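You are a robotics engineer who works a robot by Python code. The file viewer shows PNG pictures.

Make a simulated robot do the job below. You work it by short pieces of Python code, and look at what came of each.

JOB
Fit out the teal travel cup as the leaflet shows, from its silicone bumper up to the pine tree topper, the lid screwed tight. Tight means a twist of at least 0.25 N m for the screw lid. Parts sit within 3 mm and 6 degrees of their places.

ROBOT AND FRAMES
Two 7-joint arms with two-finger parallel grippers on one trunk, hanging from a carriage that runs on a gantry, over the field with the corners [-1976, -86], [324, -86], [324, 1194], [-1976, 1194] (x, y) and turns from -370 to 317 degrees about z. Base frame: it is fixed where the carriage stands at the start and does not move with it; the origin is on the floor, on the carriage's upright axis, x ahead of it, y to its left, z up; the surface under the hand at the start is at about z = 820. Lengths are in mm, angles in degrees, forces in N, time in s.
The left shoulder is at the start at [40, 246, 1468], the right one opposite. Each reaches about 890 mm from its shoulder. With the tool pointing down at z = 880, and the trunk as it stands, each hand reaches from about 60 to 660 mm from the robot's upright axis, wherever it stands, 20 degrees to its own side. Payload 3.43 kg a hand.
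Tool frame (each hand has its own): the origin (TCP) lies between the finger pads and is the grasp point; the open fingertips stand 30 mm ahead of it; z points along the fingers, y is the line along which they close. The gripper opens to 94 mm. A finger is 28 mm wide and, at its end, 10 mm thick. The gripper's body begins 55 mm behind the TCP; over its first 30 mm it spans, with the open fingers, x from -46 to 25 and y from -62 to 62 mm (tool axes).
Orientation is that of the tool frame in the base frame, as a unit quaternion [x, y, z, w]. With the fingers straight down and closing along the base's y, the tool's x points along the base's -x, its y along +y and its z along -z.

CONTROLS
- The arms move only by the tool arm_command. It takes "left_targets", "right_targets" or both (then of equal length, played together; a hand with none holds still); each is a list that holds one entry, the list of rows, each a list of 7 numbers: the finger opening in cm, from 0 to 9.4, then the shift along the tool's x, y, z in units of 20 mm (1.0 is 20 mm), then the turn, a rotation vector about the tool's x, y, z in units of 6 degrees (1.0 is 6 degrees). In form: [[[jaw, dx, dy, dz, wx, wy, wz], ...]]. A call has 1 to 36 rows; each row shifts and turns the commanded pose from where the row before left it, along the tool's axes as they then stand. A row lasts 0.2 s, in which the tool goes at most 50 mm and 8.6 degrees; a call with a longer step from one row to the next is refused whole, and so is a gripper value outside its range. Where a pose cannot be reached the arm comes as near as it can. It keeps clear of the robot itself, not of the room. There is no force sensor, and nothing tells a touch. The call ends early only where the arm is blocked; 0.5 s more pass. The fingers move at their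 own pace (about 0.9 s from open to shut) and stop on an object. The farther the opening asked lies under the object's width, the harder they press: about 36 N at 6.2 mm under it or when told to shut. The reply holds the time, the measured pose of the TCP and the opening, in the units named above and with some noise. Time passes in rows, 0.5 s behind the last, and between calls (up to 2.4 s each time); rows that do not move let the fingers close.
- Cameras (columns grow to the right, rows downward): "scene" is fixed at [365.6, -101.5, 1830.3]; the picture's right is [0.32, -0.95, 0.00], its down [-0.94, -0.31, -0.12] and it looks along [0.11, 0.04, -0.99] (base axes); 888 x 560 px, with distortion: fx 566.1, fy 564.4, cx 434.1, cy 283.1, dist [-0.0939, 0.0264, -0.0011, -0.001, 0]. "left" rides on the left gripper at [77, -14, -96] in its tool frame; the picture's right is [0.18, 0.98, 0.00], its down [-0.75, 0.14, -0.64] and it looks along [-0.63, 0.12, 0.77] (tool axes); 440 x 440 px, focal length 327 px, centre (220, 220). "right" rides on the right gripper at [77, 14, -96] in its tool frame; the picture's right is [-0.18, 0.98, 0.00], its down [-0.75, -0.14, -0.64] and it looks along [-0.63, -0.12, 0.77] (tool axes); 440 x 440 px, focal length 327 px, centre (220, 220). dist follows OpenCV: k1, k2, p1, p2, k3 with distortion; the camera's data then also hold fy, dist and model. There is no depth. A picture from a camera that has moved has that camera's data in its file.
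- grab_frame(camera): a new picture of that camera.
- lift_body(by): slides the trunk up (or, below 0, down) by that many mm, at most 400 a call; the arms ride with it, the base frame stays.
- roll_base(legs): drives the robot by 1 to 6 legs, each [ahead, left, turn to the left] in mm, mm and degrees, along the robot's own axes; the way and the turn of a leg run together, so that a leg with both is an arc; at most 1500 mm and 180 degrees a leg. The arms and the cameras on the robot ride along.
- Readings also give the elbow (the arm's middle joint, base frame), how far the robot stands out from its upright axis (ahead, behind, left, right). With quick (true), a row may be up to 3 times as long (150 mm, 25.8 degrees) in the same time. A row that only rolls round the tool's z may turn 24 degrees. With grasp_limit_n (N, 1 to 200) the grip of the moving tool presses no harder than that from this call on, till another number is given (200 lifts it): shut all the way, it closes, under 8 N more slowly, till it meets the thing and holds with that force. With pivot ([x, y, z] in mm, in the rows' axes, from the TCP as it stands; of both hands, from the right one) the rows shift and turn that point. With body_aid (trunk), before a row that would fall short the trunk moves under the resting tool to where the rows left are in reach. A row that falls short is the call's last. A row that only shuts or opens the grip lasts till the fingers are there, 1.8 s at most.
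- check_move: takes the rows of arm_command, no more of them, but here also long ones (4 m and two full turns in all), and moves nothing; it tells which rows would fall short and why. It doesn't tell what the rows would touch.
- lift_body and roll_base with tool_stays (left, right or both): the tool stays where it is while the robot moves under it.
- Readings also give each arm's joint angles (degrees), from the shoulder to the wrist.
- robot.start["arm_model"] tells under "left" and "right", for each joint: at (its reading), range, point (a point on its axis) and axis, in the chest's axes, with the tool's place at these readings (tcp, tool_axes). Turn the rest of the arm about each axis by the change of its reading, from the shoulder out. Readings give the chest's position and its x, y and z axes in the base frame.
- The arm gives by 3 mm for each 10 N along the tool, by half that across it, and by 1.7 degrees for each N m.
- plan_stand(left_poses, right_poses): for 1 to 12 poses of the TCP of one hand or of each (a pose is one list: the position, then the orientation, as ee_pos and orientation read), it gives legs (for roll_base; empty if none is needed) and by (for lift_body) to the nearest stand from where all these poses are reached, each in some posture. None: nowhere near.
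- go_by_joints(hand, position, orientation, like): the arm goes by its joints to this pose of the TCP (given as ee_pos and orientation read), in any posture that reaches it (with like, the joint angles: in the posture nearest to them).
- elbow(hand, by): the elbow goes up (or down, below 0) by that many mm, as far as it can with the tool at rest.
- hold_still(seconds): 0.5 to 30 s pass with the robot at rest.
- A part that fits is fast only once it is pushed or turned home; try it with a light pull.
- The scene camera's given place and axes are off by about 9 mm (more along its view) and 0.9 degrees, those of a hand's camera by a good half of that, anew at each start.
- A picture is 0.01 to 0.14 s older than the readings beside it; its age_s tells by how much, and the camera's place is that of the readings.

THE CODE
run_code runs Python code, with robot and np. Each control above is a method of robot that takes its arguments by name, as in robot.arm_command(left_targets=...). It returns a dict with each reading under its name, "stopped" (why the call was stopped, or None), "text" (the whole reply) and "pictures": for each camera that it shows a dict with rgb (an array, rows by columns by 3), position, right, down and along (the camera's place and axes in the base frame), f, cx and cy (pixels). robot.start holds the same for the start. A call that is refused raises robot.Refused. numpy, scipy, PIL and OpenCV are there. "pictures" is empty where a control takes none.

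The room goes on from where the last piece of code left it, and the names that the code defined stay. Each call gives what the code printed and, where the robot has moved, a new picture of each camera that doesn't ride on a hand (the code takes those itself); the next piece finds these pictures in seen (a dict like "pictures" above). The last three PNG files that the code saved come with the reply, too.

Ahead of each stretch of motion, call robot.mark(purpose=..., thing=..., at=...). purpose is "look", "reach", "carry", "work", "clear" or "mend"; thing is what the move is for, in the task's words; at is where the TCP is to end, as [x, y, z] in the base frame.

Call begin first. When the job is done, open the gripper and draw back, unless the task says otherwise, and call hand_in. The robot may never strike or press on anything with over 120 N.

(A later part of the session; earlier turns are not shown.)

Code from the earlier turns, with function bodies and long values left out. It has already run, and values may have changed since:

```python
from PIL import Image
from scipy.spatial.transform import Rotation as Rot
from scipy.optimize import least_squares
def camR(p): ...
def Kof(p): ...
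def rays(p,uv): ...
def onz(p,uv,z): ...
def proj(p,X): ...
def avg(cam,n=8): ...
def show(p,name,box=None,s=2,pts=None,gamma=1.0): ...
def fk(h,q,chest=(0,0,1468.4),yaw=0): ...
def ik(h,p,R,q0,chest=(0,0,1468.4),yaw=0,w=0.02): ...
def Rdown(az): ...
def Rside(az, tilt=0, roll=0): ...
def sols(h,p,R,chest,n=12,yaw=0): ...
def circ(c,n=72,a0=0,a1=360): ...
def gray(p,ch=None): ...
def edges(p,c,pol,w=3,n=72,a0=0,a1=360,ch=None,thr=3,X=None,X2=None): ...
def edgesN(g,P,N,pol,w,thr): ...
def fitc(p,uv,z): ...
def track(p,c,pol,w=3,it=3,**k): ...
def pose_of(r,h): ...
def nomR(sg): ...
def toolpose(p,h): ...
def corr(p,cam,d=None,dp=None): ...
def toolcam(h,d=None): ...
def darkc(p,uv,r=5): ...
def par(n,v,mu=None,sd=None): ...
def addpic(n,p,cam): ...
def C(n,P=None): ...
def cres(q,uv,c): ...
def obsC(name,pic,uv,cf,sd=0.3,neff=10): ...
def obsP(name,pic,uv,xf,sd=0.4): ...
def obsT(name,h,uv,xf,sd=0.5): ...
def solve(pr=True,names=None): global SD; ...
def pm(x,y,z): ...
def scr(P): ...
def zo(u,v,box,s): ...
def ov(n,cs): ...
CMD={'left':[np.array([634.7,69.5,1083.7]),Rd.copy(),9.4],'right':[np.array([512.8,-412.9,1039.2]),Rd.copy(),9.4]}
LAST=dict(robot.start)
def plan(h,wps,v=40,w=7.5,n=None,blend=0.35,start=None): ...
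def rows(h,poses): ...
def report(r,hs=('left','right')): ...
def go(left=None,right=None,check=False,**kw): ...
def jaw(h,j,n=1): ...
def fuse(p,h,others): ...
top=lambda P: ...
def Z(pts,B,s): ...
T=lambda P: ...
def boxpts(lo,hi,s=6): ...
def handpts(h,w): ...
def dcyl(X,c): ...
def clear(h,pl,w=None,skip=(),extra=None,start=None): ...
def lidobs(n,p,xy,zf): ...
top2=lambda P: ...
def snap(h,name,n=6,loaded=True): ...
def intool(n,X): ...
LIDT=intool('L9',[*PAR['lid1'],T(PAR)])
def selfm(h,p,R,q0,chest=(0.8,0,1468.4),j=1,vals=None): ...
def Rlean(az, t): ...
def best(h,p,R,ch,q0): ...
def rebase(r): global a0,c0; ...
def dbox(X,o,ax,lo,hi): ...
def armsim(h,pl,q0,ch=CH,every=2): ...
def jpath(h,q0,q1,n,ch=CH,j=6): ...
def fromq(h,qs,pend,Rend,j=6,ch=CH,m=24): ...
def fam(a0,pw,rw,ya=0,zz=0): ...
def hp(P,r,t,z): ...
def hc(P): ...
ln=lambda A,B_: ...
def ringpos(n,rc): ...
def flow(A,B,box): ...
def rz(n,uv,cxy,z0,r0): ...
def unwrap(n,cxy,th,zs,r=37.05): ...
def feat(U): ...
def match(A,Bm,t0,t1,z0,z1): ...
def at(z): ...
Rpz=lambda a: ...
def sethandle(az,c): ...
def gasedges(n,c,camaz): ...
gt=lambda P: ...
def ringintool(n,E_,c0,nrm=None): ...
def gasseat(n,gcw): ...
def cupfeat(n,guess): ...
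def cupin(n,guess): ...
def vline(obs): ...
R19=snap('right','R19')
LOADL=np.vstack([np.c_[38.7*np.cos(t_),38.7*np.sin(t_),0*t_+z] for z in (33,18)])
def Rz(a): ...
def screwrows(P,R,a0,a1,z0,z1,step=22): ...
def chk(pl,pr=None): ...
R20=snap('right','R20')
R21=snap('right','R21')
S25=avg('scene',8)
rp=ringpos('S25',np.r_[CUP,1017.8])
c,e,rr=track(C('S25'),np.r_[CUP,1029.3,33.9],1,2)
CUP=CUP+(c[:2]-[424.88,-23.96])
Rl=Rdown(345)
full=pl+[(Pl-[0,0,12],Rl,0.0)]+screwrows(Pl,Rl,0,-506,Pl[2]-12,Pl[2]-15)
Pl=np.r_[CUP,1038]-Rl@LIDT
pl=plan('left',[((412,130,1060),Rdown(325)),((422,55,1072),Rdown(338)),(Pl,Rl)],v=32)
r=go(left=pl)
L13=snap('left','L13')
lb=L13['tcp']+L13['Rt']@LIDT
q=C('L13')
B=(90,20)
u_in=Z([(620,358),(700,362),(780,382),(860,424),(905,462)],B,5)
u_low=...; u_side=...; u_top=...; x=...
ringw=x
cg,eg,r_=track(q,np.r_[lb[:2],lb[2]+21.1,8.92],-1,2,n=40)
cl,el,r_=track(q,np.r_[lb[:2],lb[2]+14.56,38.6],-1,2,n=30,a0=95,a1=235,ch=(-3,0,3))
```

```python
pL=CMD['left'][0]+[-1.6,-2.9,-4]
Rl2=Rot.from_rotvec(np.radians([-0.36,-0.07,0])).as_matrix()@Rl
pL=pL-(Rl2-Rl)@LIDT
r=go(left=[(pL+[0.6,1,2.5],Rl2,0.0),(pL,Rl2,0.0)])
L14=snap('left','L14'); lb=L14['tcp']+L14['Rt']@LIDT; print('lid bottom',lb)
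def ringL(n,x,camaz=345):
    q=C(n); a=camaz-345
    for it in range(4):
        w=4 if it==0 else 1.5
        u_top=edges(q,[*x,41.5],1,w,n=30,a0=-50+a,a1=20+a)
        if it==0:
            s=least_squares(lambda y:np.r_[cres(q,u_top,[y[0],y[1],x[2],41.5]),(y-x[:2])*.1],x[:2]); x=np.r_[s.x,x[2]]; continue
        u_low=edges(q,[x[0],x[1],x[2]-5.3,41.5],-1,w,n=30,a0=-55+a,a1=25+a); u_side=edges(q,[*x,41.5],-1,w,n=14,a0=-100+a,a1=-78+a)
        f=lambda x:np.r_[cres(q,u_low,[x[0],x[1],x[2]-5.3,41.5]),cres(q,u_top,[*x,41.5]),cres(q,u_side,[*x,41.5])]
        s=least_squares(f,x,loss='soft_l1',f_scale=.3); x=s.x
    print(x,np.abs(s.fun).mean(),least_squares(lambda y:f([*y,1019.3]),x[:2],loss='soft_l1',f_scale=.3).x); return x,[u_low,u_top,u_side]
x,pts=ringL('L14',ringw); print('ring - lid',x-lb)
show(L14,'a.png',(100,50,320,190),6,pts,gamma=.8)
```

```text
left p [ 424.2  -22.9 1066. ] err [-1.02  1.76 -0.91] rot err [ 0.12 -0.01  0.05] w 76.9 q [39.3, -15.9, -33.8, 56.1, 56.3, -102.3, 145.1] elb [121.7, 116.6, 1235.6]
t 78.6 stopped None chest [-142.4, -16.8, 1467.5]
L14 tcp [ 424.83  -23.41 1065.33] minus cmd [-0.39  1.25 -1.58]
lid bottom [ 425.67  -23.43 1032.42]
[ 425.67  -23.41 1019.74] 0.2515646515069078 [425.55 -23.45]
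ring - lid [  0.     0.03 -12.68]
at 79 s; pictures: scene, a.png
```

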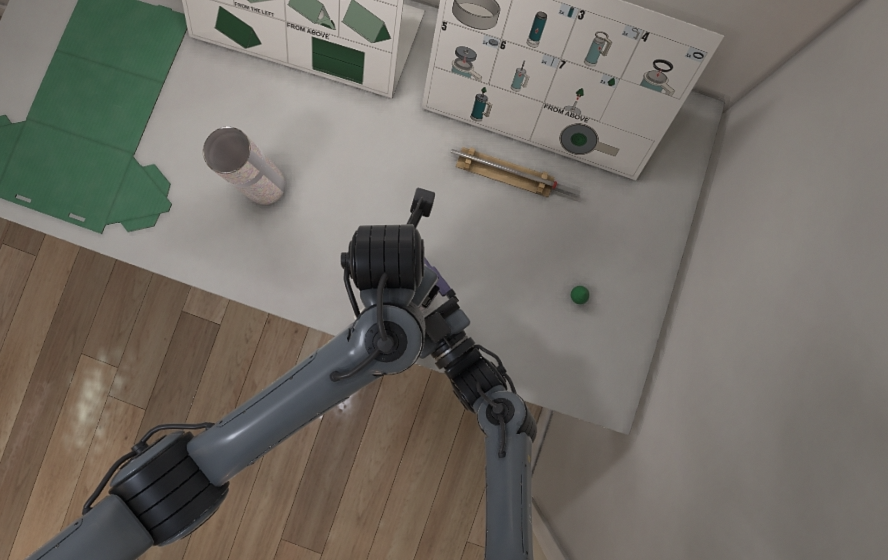

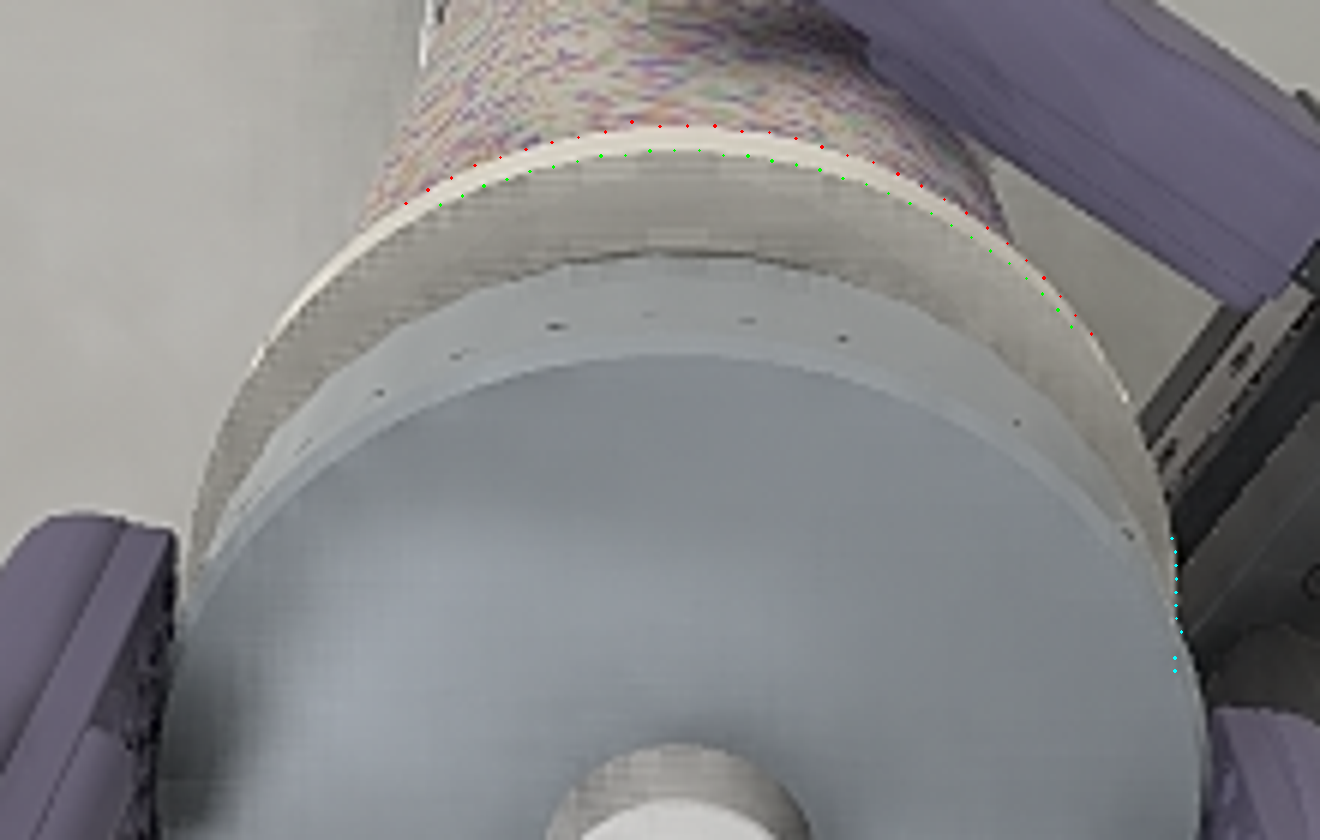

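```python
robot.mark(purpose='work',thing='screw lid onto the thread',at=[425,-23,1056])
pL=CMD['left'][0]+[0.5,0,0]
r=go(left=[(pL+[0,0,z],Rl2,0.0) for z in (-1.5,-4,-7,-9.5,-11.5)])
L15=snap('left','L15'); lb=L15['tcp']+L15['Rt']@LIDT; print('lid bottom',lb)
x,pts=ringL('L15',x); print('ring - lid',x-lb)
show(L15,'a.png',(100,50,330,270),5,pts,gamma=.8); print(r['text'])
```

```text
left p [ 426.4  -23.5 1058.9] err [0.68 1.16 3.49] rot err [ 0.23 -0.03  0.05] w 76.9 q [39.1, -16.9, -32.3, 54.6, 55.7, -100.2, 145.0] elb [122.4, 114.5, 1235.7]
t 79.8 stopped None chest [-142.2, -16.7, 1467.6]
L15 tcp [ 426.27  -23.3  1058.95] minus cmd [0.55 1.36 3.55]
lid bottom [ 427.13  -23.31 1026.04]
[ 425.94  -23.66 1021.27] 0.26567898835646825 [425.32 -23.88]
ring - lid [-1.2  -0.35 -4.77]
time_s: 79.8
left_ee_pos: [426.4, -23.5, 1058.9]
left_orientation: [0.991, -0.13, 0.001, 0.001]
left_gripper_width: 76.9
left_joint angles: [39.1, -16.9, -32.3, 54.6, 55.7, -100.2, 145.0]
left_elbow: [122.4, 114.5, 1235.7]
right_ee_pos: [424.1, -25.8, 950.9]
right_orientation: [-0.326, 0.627, 0.331, 0.626]
right_gripper_width: 78.6
right_joint angles: [23.9, 7.0, -32.7, 39.9, -32.6, 37.2, -0.5]
right_elbow: [58.9, -289.9, 1168.9]
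left joints allow a turn about the tool's z of: [360.0, -20.0]
trunk travel left (down, up): [-781.0, 0.0]
robot x, y, heading: [-141.1, -19.7, -0.2]
stands out: [671.0, 94.0, 318.0, 347.0]
chest position: [-142.2, -16.7, 1467.6]
chest axes: [[1.0, -0.0006, 0.0003], [0.0006, 1.0, 0.0], [-0.0003, 0.0, 1.0]]
at 80 s; pictures: scene, a.png
```

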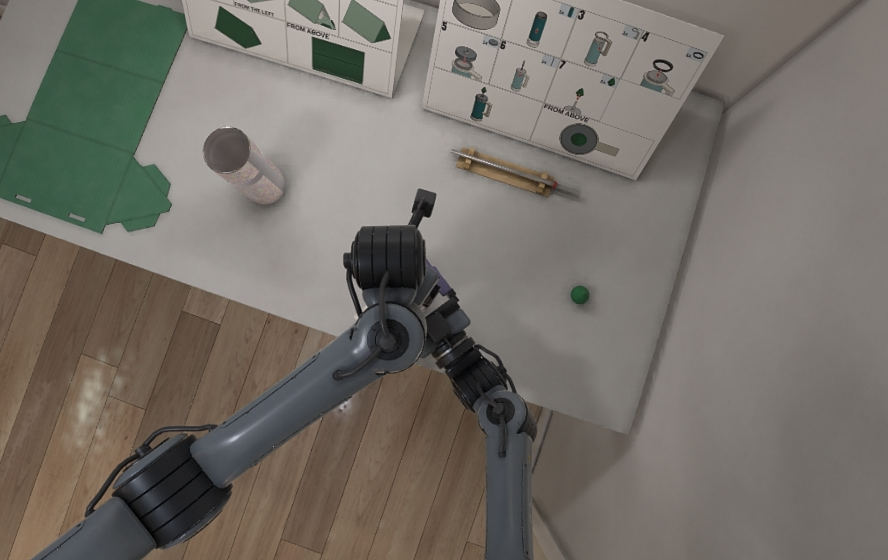

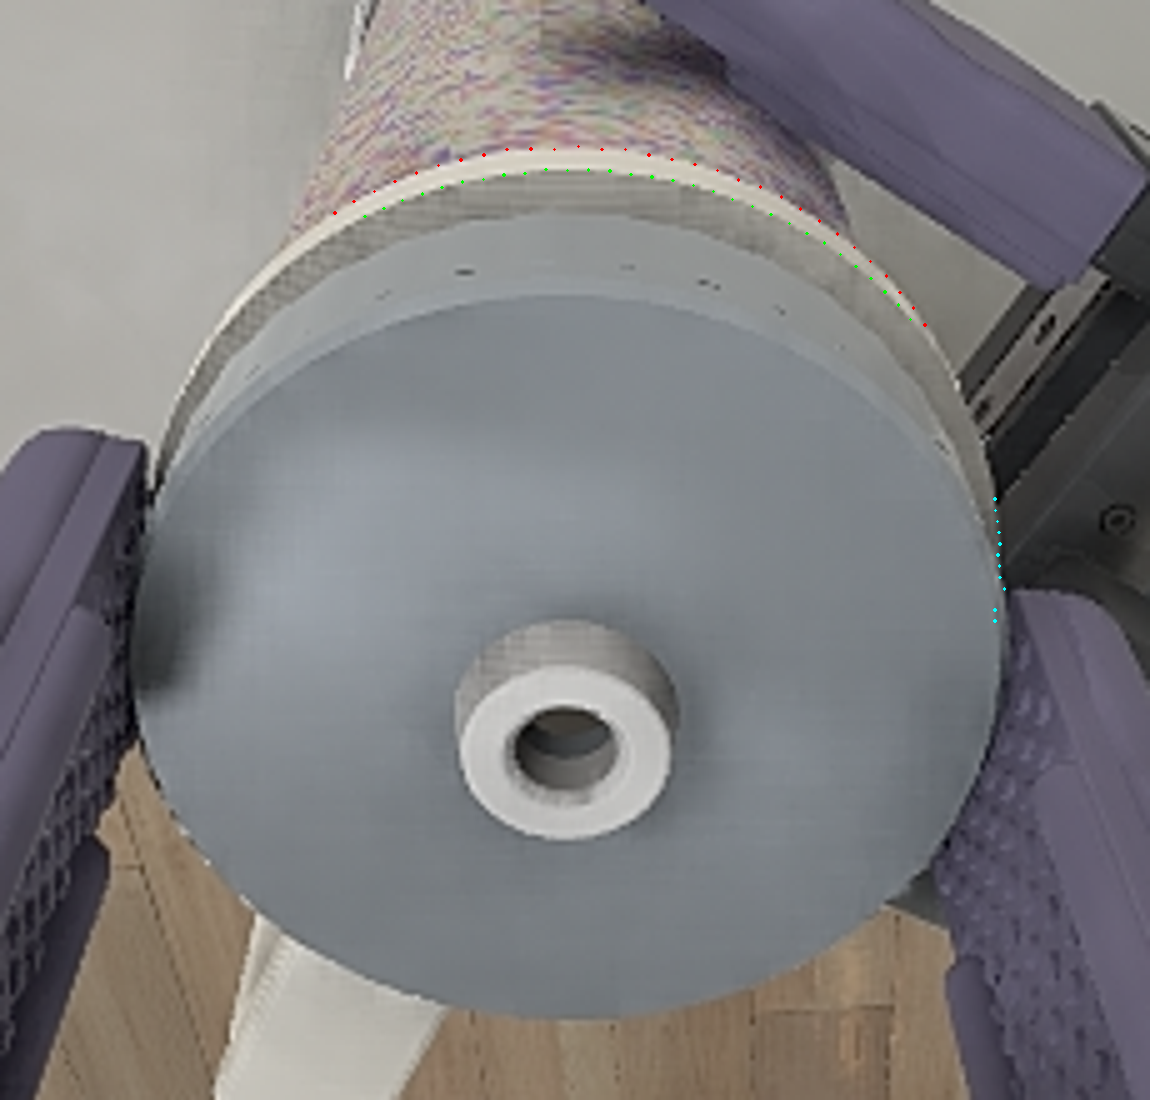

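```python
robot.mark(purpose='work',thing='screw the lid tight',at=[426,-23,1055])
TURN=0
def yawerr(r,h):
    p_,R_=pose_of(r,h); return np.degrees(Rot.from_matrix(R_@CMD[h][1].T).as_rotvec())
def turn(steps,name):
    global TURN
    r=robot.arm_command(left_targets=[[[0.0,0,0,0,0,0,a/6] for a in steps]])
    if r['stopped']: print(r['text'])
    else: TURN+=sum(steps); CMD['left'][1]=CMD['left'][1]@Rz(sum(steps))
    report(r); L=snap('left',name); Rr=avg('right',3)
    e=lambda R_,h:np.degrees(Rot.from_matrix(R_@CMD[h][1].T).as_rotvec())
    print('turn',TURN,'left',e(L['Rt'],'left'),'right',e(toolpose(Rr,'right')[1],'right'),'cup slip',flow(R21,Rr,(80,20,280,160))[0]); return L
print(np.degrees(Rot.from_matrix(L15['Rt']@CMD['left'][1].T).as_rotvec()),np.degrees(Rot.from_matrix(R21['Rt']@CMD['right'][1].T).as_rotvec()))
L16=turn([8,16]+[22]*10+[14,6],'L16')
show(L16,'a.png',(80,20,350,280),4.5,gamma=.8)
```

```text
[0.23 0.01 0.  ] [-0.2   0.19  0.45]
left p [ 426.1  -24.4 1056. ] err [0.38 0.26 0.59] rot err [ 0.29  0.16 -0.08] w 76.9 q [42.3, -16.3, -5.8, 49.3, -65.9, -98.5, -17.9] elb [139.1, 131.7, 1249.7]
right p [423.  -27.1 952.1] err [-1.08 -1.29  0.7 ] rot err [-0.21 -0.11  0.32] w 78.6 q [23.6, 7.1, -32.5, 40.6, -32.5, 36.8, -0.7] elb [58.5, -288.6, 1166.6]
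t 82.9 stopped None chest [-141.5, -18.0, 1466.6]
L16 tcp [ 425.76  -25.29 1055.43] minus cmd [ 0.04 -0.64  0.02]
turn 264 left [ 0.17  0.11 -0.04] right [-0.18 -0.09  0.29] cup slip (-0.26422252722177575, -2.155456112867938)
at 83 s; pictures: scene, a.png
```

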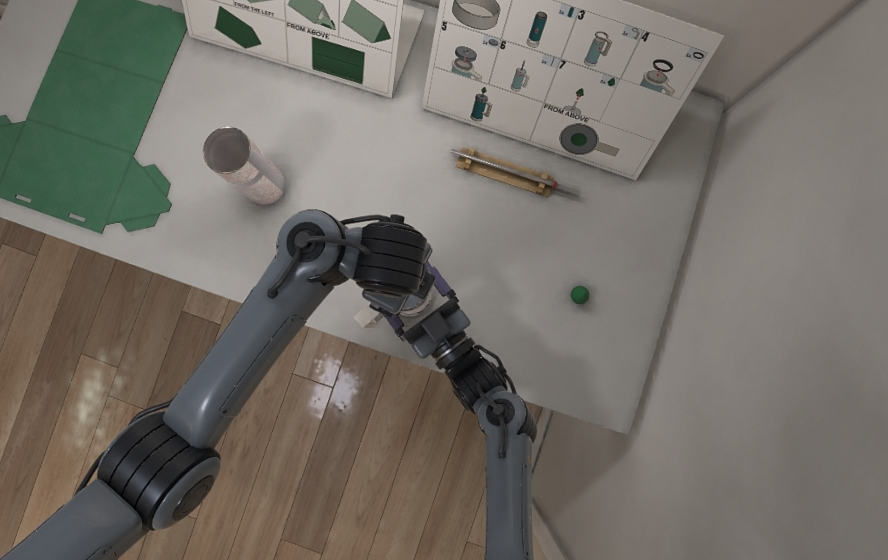

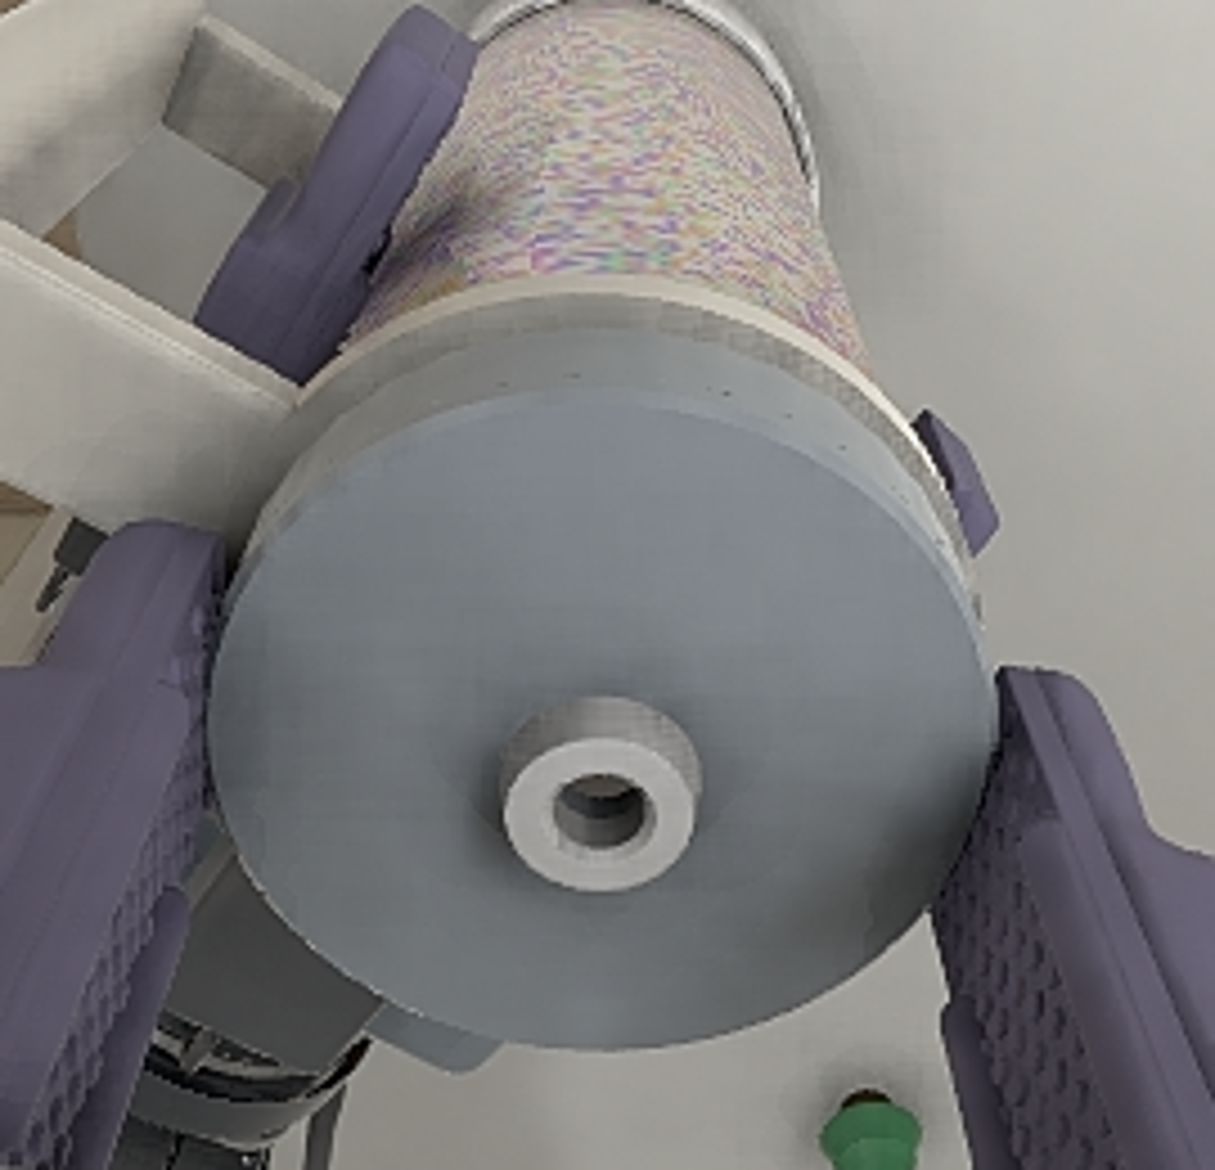

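```python
def turn(steps,name,feed=0):
    global TURN
    rw=[[0.0,0,0,0,0,0,a/6] for a in steps]; rw[0][3]=feed/20
    r=robot.arm_command(left_targets=[rw])
    if r['stopped']: print(r['text'])
    else: TURN+=sum(steps); CMD['left'][0]=CMD['left'][0]+CMD['left'][1][:,2]*feed; CMD['left'][1]=CMD['left'][1]@Rz(sum(steps))
    report(r); L=snap('left',name); Rr=avg('right',3)
    e=lambda R_,h:np.degrees(Rot.from_matrix(R_@CMD[h][1].T).as_rotvec())
    print('turn',TURN,'left',e(L['Rt'],'left'),'right',e(toolpose(Rr,'right')[1],'right'),'cup slip',flow(R21,Rr,(80,20,280,160))[0]); return L
L17=turn([8,20,22,18,8],'L17',feed=1.5)
show(L17,'a.png',(80,20,350,280),4.5,gamma=.8)
```

```text
left p [ 425.2  -24.2 1054.2] err [-0.52  0.47  0.29] rot err [0.47 0.08 0.04] w 76.9 q [46.0, -14.9, -8.3, 43.5, -74.3, -94.4, -84.1] elb [153.9, 134.2, 1267.1]
right p [423.2 -27.  952. ] err [-0.88 -1.19  0.6 ] rot err [-0.18 -0.18  0.29] w 78.6 q [23.8, 7.0, -32.7, 40.0, -32.4, 37.1, -0.7] elb [58.9, -291.1, 1169.5]
t 84.6 stopped None chest [-141.8, -18.8, 1468.0]
L17 tcp [ 425.35  -24.32 1054.21] minus cmd [-0.38  0.35  0.3 ]
turn 340 left [0.46 0.11 0.07] right [-0.24 -0.06  0.28] cup slip (-0.29248161067073397, -2.3125623903964225)
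at 85 s; pictures: scene, a.png
```

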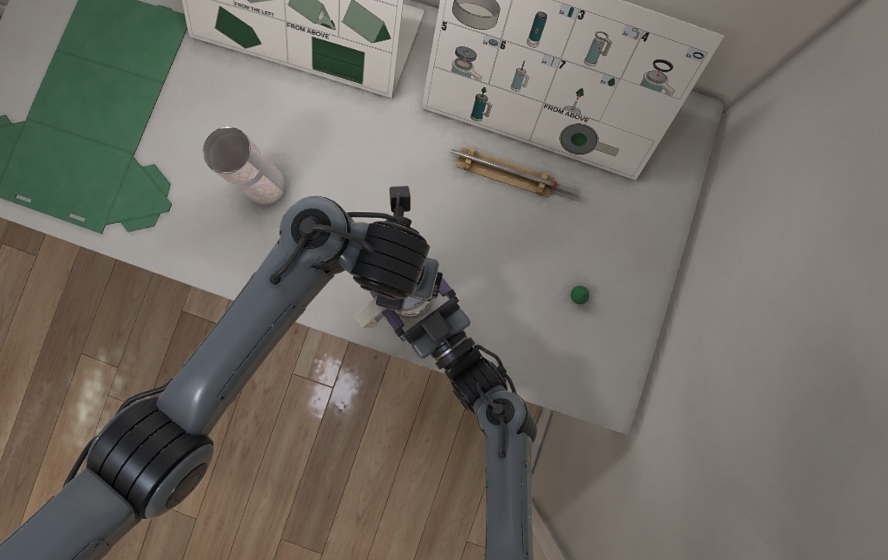

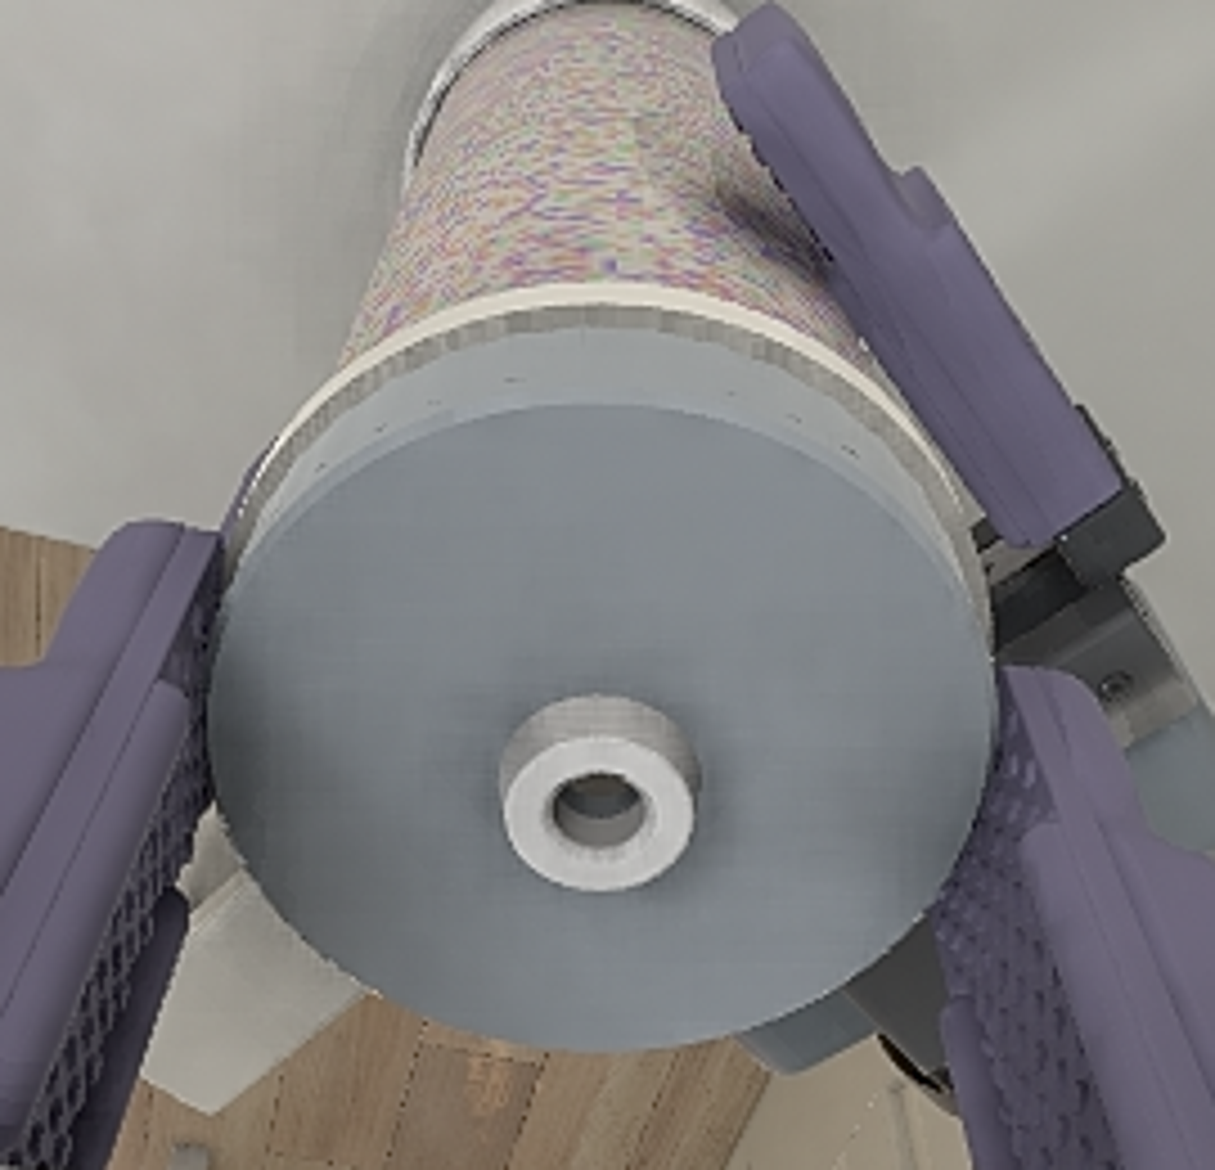

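```python
robot.mark(purpose='work',thing='screw lid',at=[426,-25,1053])
L18=turn([8,16,16],'L18',feed=0.5)
print(LAST["left joints allow a turn about the tool's z of"])
show(L18,'l18.png',None,2) if False else None
```

```text
left p [ 426.4  -23.9 1054.5] err [0.68 0.77 1.09] rot err [ 0.43 -0.07 -0.17] w 76.9 q [46.7, -14.6, -9.1, 42.6, -75.1, -93.4, -123.1] elb [155.2, 135.6, 1266.9]
right p [424.3 -25.8 951.4] err [0.22 0.01 0.  ] rot err [-0.11  0.03  0.29] w 78.6 q [23.8, 7.0, -32.6, 40.1, -32.4, 37.0, -0.6] elb [59.4, -286.9, 1169.8]
t 85.6 stopped None chest [-141.8, -18.9, 1467.7]
L18 tcp [ 426.71  -23.83 1053.75] minus cmd [0.98 0.84 0.34]
turn 380 left [ 0.27  0.02 -0.22] right [-0.16 -0.05  0.19] cup slip (-0.37976896891767353, -2.3588133813218803)
[60.0, -310.0]
at 86 s; pictures: scene
```

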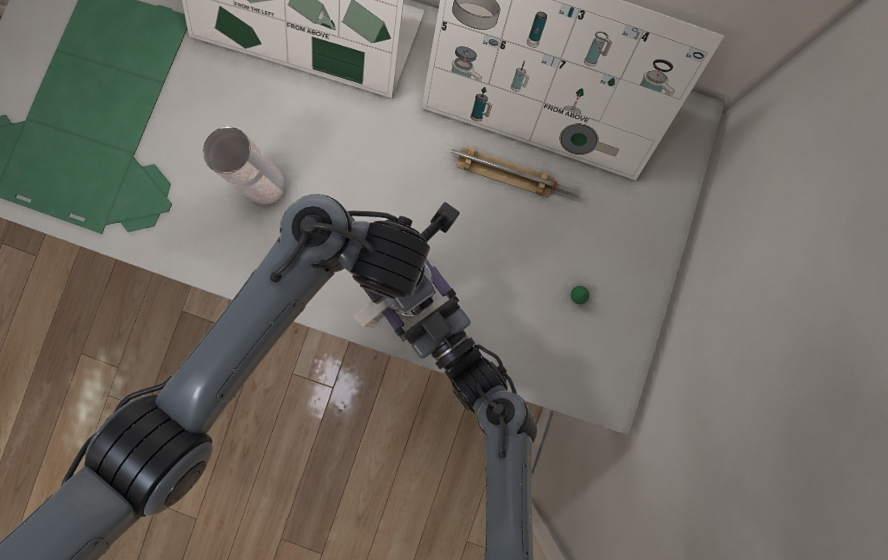

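```python
Rr=avg('right',4)
im=np.hstack([np.clip(p['rgb'],0,255) for p in (L16,L17,L18)]).astype(np.uint8); Image.fromarray(im).save('a.png')
im=np.hstack([np.clip(p['rgb'],0,255) for p in (R21,Rr)]).astype(np.uint8); Image.fromarray(im).resize((1320,660)).save('b.png')
```

```text
at 86 s; pictures: a.png, b.png
```

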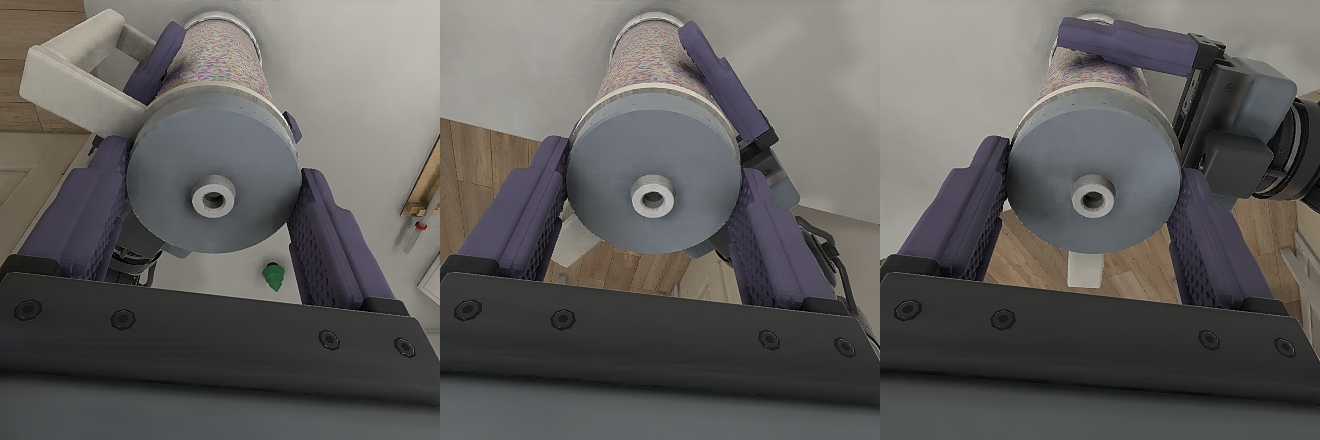

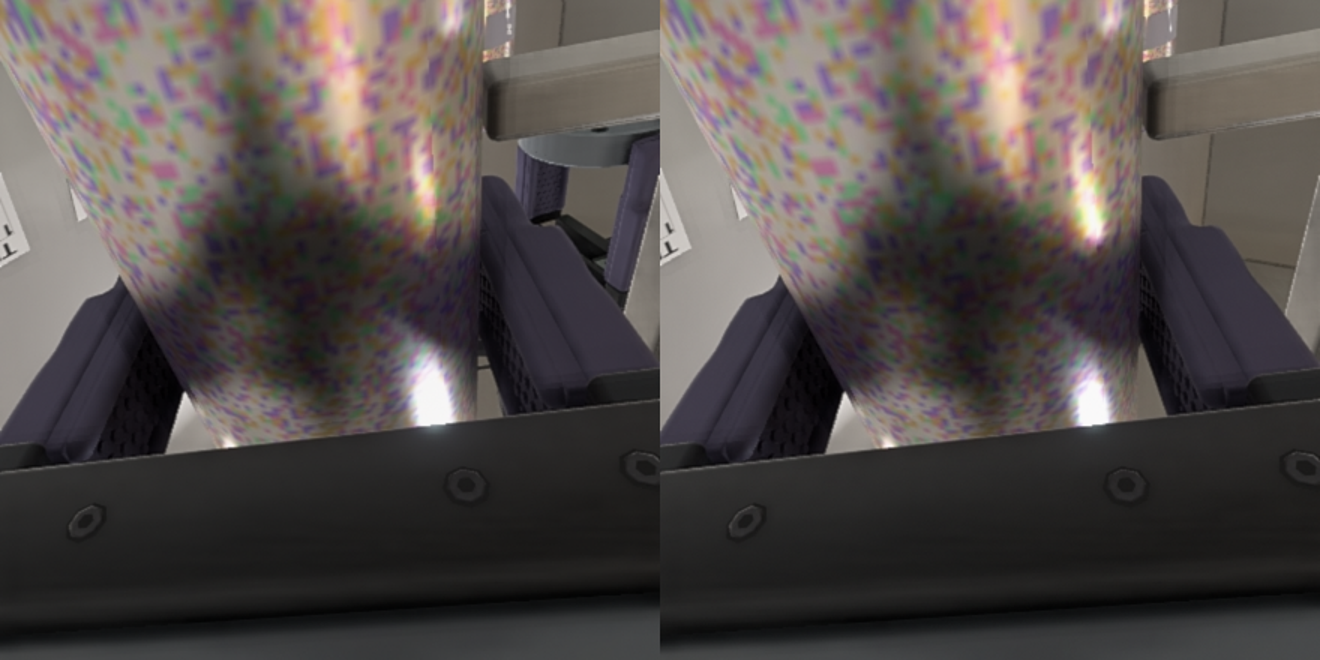

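```python
L19=turn([8,16,16,8],'L19',feed=0.5)
print(LAST["left joints allow a turn about the tool's z of"])
im=np.hstack([np.clip(p['rgb'][60:280,100:340],0,255) for p in (L17,L18,L19)]).astype(np.uint8); Image.fromarray(im).resize((720*2,440),Image.BICUBIC).save('a.png')
```

```text
left p [ 425.3  -24.  1053.7] err [-0.42  0.68  0.79] rot err [ 0.04  0.05 -0.19] w 76.9 q [52.7, -11.8, -19.4, 35.7, -82.5, -81.2, -159.6] elb [176.0, 147.1, 1293.9]
right p [424.4 -25.7 951.4] err [0.32 0.11 0.  ] rot err [-0.32  0.1   0.29] w 78.6 q [23.7, 7.1, -32.5, 40.4, -32.4, 36.7, -0.6] elb [59.4, -286.9, 1169.8]
t 86.7 stopped None chest [-142.2, -19.4, 1468.4]
L19 tcp [ 426.08  -23.94 1053.77] minus cmd [0.36 0.74 0.86]
turn 428 left [ 0.05  0.17 -0.12] right [-0.27 -0.01  0.18] cup slip (-0.5355563574627098, -2.6252041135844877)
[10.0, -350.0]
at 87 s; pictures: scene, a.png
```

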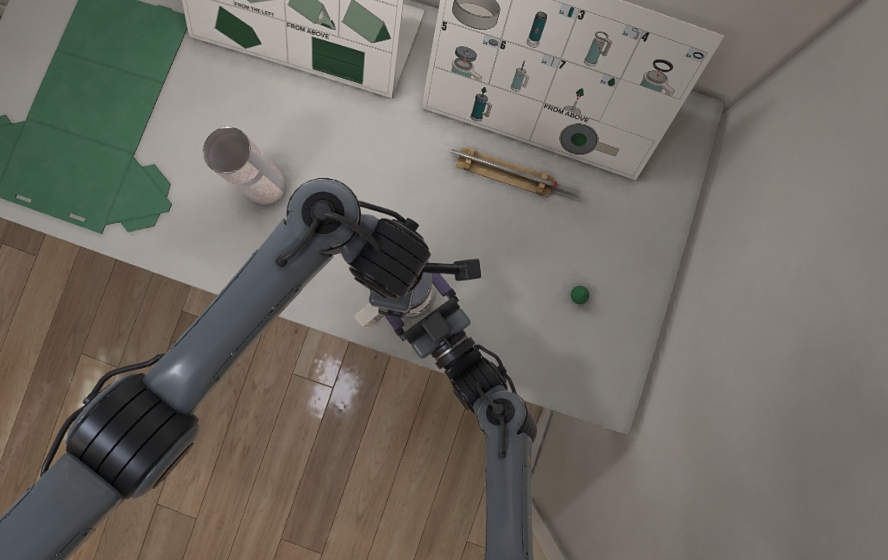

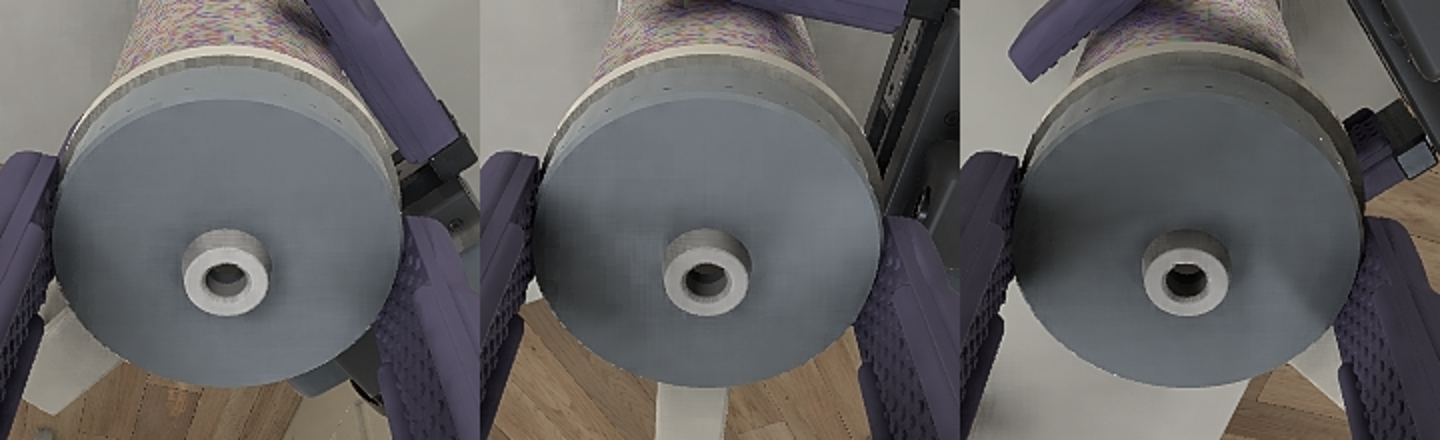

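```python
for n in range(11,20):
    p=globals()['L%d'%n]; R=p['Rt']; print(n,p['tcp'],np.degrees(np.arctan2(R[1,0],R[0,0])).round(1))
im=np.hstack([np.clip(globals()['L%d'%n]['rgb'][0:140,130:310],0,255) for n in range(12,16)]).astype(np.uint8)
im2=np.hstack([np.clip(globals()['L%d'%n]['rgb'][0:140,130:310],0,255) for n in range(16,20)]).astype(np.uint8)
Image.fromarray(np.vstack([im,im2])).resize((720*2,560),Image.BICUBIC).save('a.png')
```

```text
11 [ 405.65  189.52 1009.63] -49.3
12 [ 408.74  189.64 1008.87] -49.2
13 [ 427.96  -20.71 1071.67] -15.1
14 [ 424.83  -23.41 1065.33] -15.0
15 [ 426.27  -23.3  1058.95] -15.0
16 [ 425.76  -25.29 1055.43] 81.0
17 [ 425.35  -24.32 1054.21] 5.1
18 [ 426.71  -23.83 1053.75] -35.2
19 [ 426.08  -23.94 1053.77] -83.1
at 87 s; pictures: a.png
```

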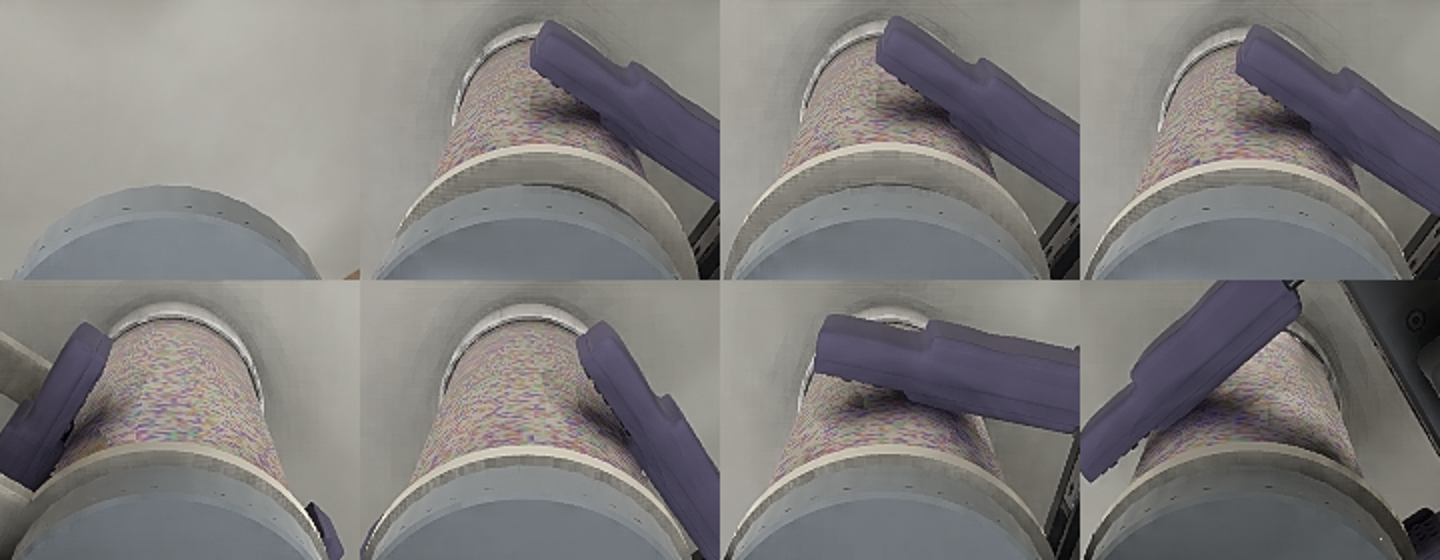

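```python
robot.mark(purpose='work',thing='screw lid',at=[426,-25,1053])
back=[-12]+[-24]*9+[-12]
rw=[[8.8,0,0,0,0,0,0]]+[[8.8,0,0,0,0,0,a/6] for a in back]
print(robot.check_move(left_targets=[rw])['text'])
```

```text
every row is in reach
at 87 s; pictures: scene
```

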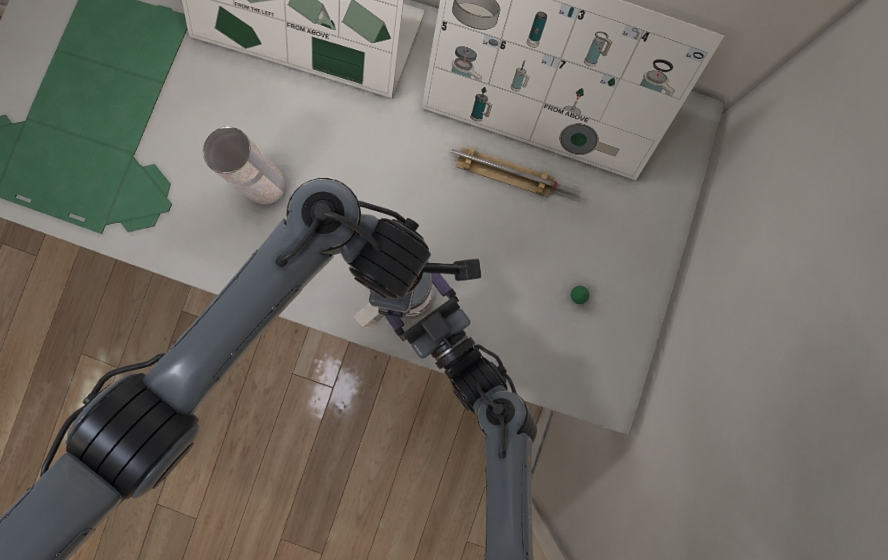

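```python
r=robot.arm_command(left_targets=[rw])
CMD['left'][1]=CMD['left'][1]@Rz(sum(back)); CMD['left'][2]=8.8
report(r); L20=snap('left','L20',loaded=False)
im=np.hstack([np.clip(p['rgb'][60:280,100:340],0,255) for p in (L19,L20)]).astype(np.uint8); Image.fromarray(im).resize((480*3,660),Image.BICUBIC).save('a.png')
```

```text
left p [ 425.2  -25.3 1052.4] err [-0.52 -0.62 -0.51] rot err [ 0.22 -0.02  0.16] w 87.9 q [33.1, -14.5, -23.9, 64.3, 11.1, -100.1, -6.0] elb [96.5, 131.3, 1208.0]
right p [424.2 -25.4 951.3] err [ 0.12  0.41 -0.1 ] rot err [-0.32  0.1   0.51] w 78.6 q [23.6, 7.1, -32.4, 40.7, -32.5, 36.5, -0.6] elb [57.1, -288.7, 1168.9]
t 89.9 stopped None chest [-141.5, -18.5, 1467.4]
L20 tcp [ 425.66  -24.92 1052.5 ] minus cmd [-0.07 -0.24 -0.41]
at 90 s; pictures: scene, a.png
```

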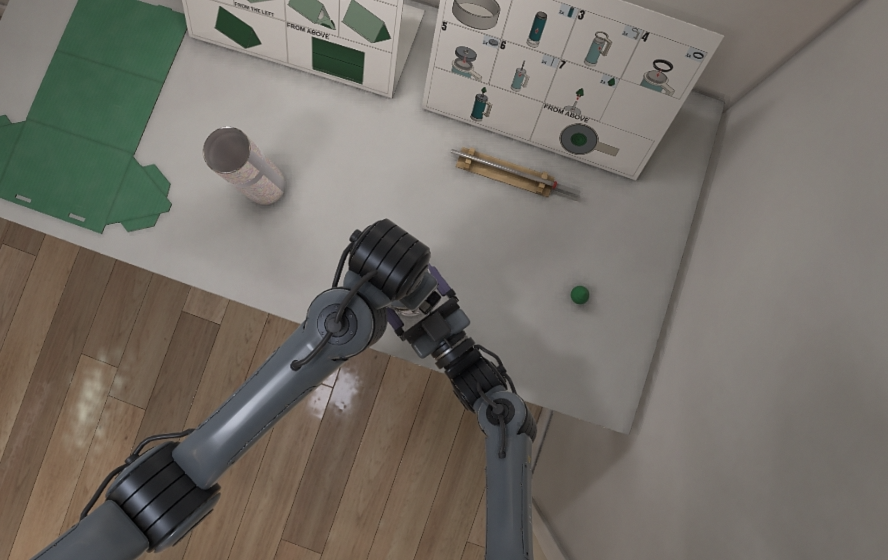

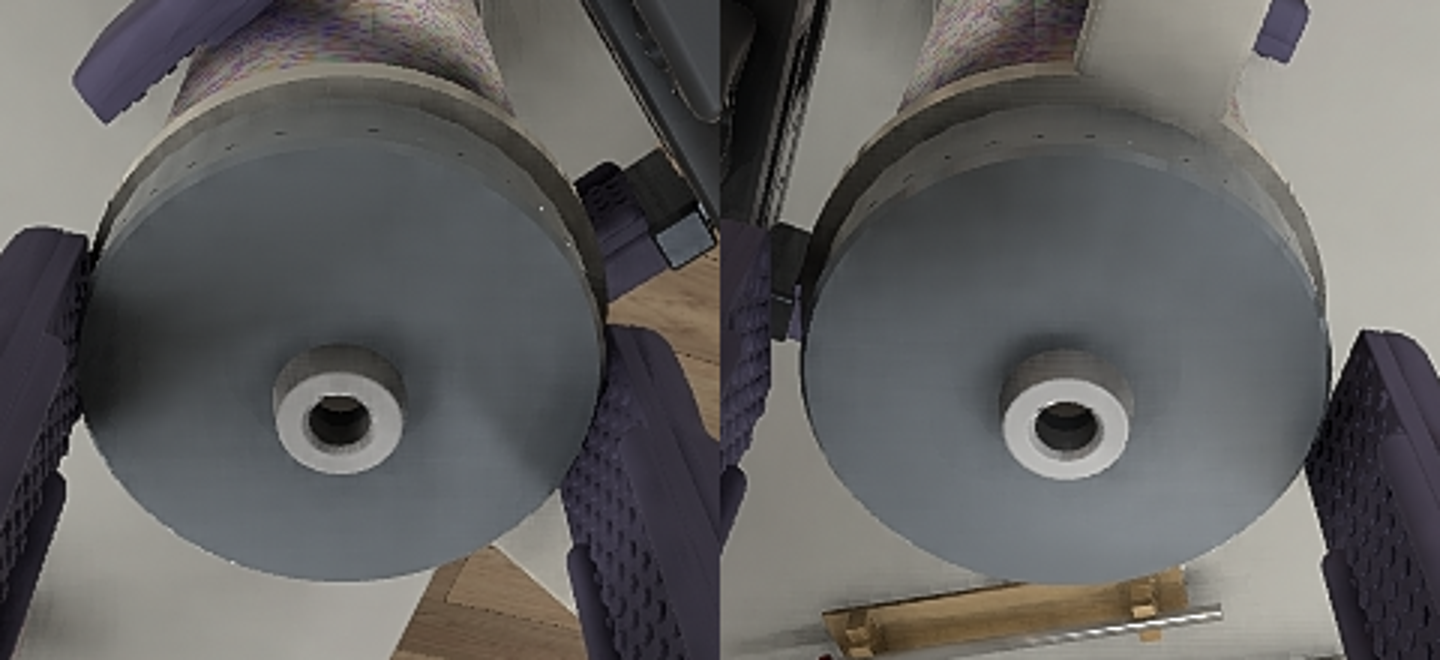

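```python
r=robot.arm_command(left_targets=[[[0.0,0,0,0,0,0,0]]],grasp_limit_n=15); CMD['left'][2]=0.0
report(r); L21=snap('left','L21')
L22=turn([8,16,16,16,16],'L22',feed=0.6)
im=np.hstack([np.clip(p['rgb'][60:280,100:340],0,255) for p in (L21,L22)]).astype(np.uint8); Image.fromarray(im).resize((480*3,660),Image.BICUBIC).save('a.png')
```

```text
left p [ 425.7  -24.2 1053.9] err [-0.02  0.48  0.99] rot err [0.11 0.   0.04] w 76.7 q [33.1, -14.4, -23.8, 64.4, 10.9, -100.2, -6.2] elb [96.5, 131.3, 1208.0]
right p [424.2 -25.6 951.4] err [0.12 0.21 0.  ] rot err [-0.29  0.03  0.47] w 78.6 q [23.6, 7.2, -32.4, 40.7, -32.5, 36.5, -0.6] elb [57.1, -288.7, 1168.9]
t 91.1 stopped None chest [-141.5, -18.5, 1467.4]
L21 tcp [ 426.28  -24.09 1053.11] minus cmd [0.56 0.58 0.2 ]
left p [ 426.3  -23.4 1052.7] err [0.57 1.28 0.39] rot err [ 0.12  0.16 -0.19] w 76.6 q [33.8, -15.5, -14.7, 62.6, -23.2, -100.2, -51.5] elb [103.9, 127.5, 1215.6]
right p [424.1 -25.5 951.4] err [0.02 0.31 0.  ] rot err [-0.25 -0.04  0.51] w 78.6 q [23.5, 7.2, -32.4, 40.9, -32.5, 36.5, -0.6] elb [57.1, -288.7, 1168.9]
t 92.5 stopped None chest [-141.4, -18.5, 1467.4]
L22 tcp [ 426.52  -24.09 1052.01] minus cmd [ 0.79  0.59 -0.3 ]
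turn 500 left [ 0.18  0.3  -0.25] right [-0.31 -0.1   0.3 ] cup slip (-0.5722981176414237, -2.8420054070461873)
at 92 s; pictures: scene, a.png
```

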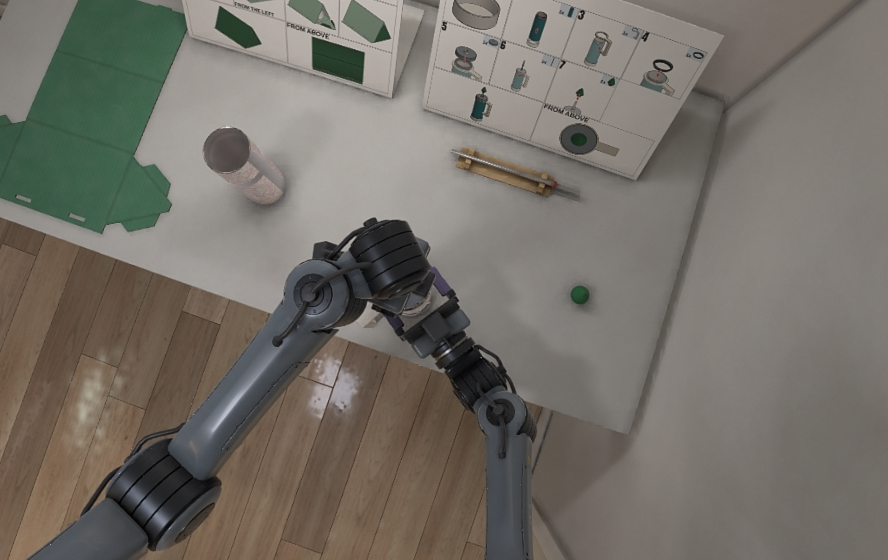

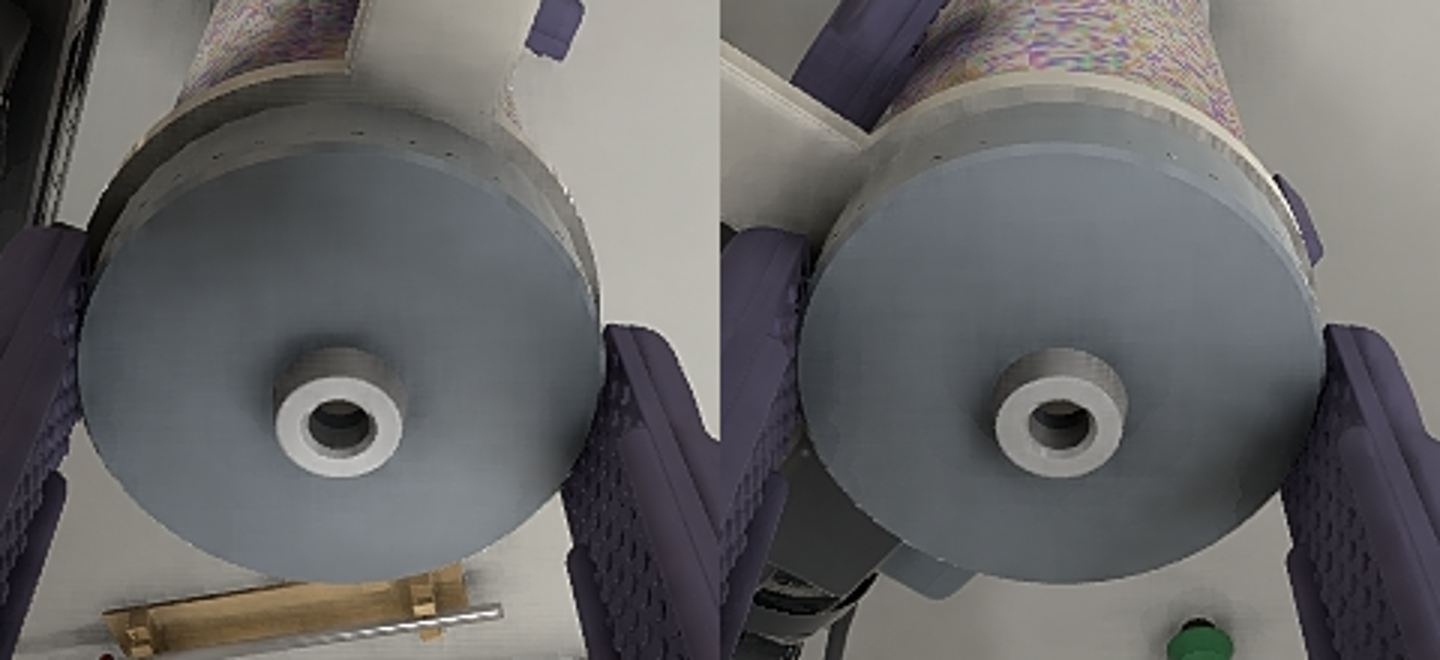

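```python
L23=turn([8,16,16,16,8],'L23',feed=0.8)
print(LAST["left joints allow a turn about the tool's z of"])
im=np.hstack([np.clip(p['rgb'][60:280,100:340],0,255) for p in (L17,L23)]).astype(np.uint8); Image.fromarray(im).resize((480*3,660),Image.BICUBIC).save('a.png')
```

```text
left p [ 425.5  -23.6 1050.9] err [-0.23  1.08 -0.61] rot err [ 0.29 -0.17  0.56] w 77.8 q [38.3, -16.1, -8.2, 55.2, -52.3, -99.2, -89.9] elb [124.6, 128.5, 1232.0]
right p [424.2 -25.4 950.8] err [ 0.12  0.41 -0.6 ] rot err [-0.29  0.03 -0.62] w 78.6 q [22.8, 6.9, -31.6, 41.6, -31.8, 35.7, -0.6] elb [50.7, -287.6, 1163.5]
t 93.8 stopped None chest [-141.4, -18.5, 1467.4]
L23 tcp [ 426.13  -23.3  1050.87] minus cmd [ 0.41  1.38 -0.64]
turn 564 left [ 0.28 -0.03  0.58] right [-0.34 -0.02 -0.55] cup slip (0.24406525446160288, -2.4103057234754743)
[120.0, -240.0]
at 94 s; pictures: scene, a.png
```

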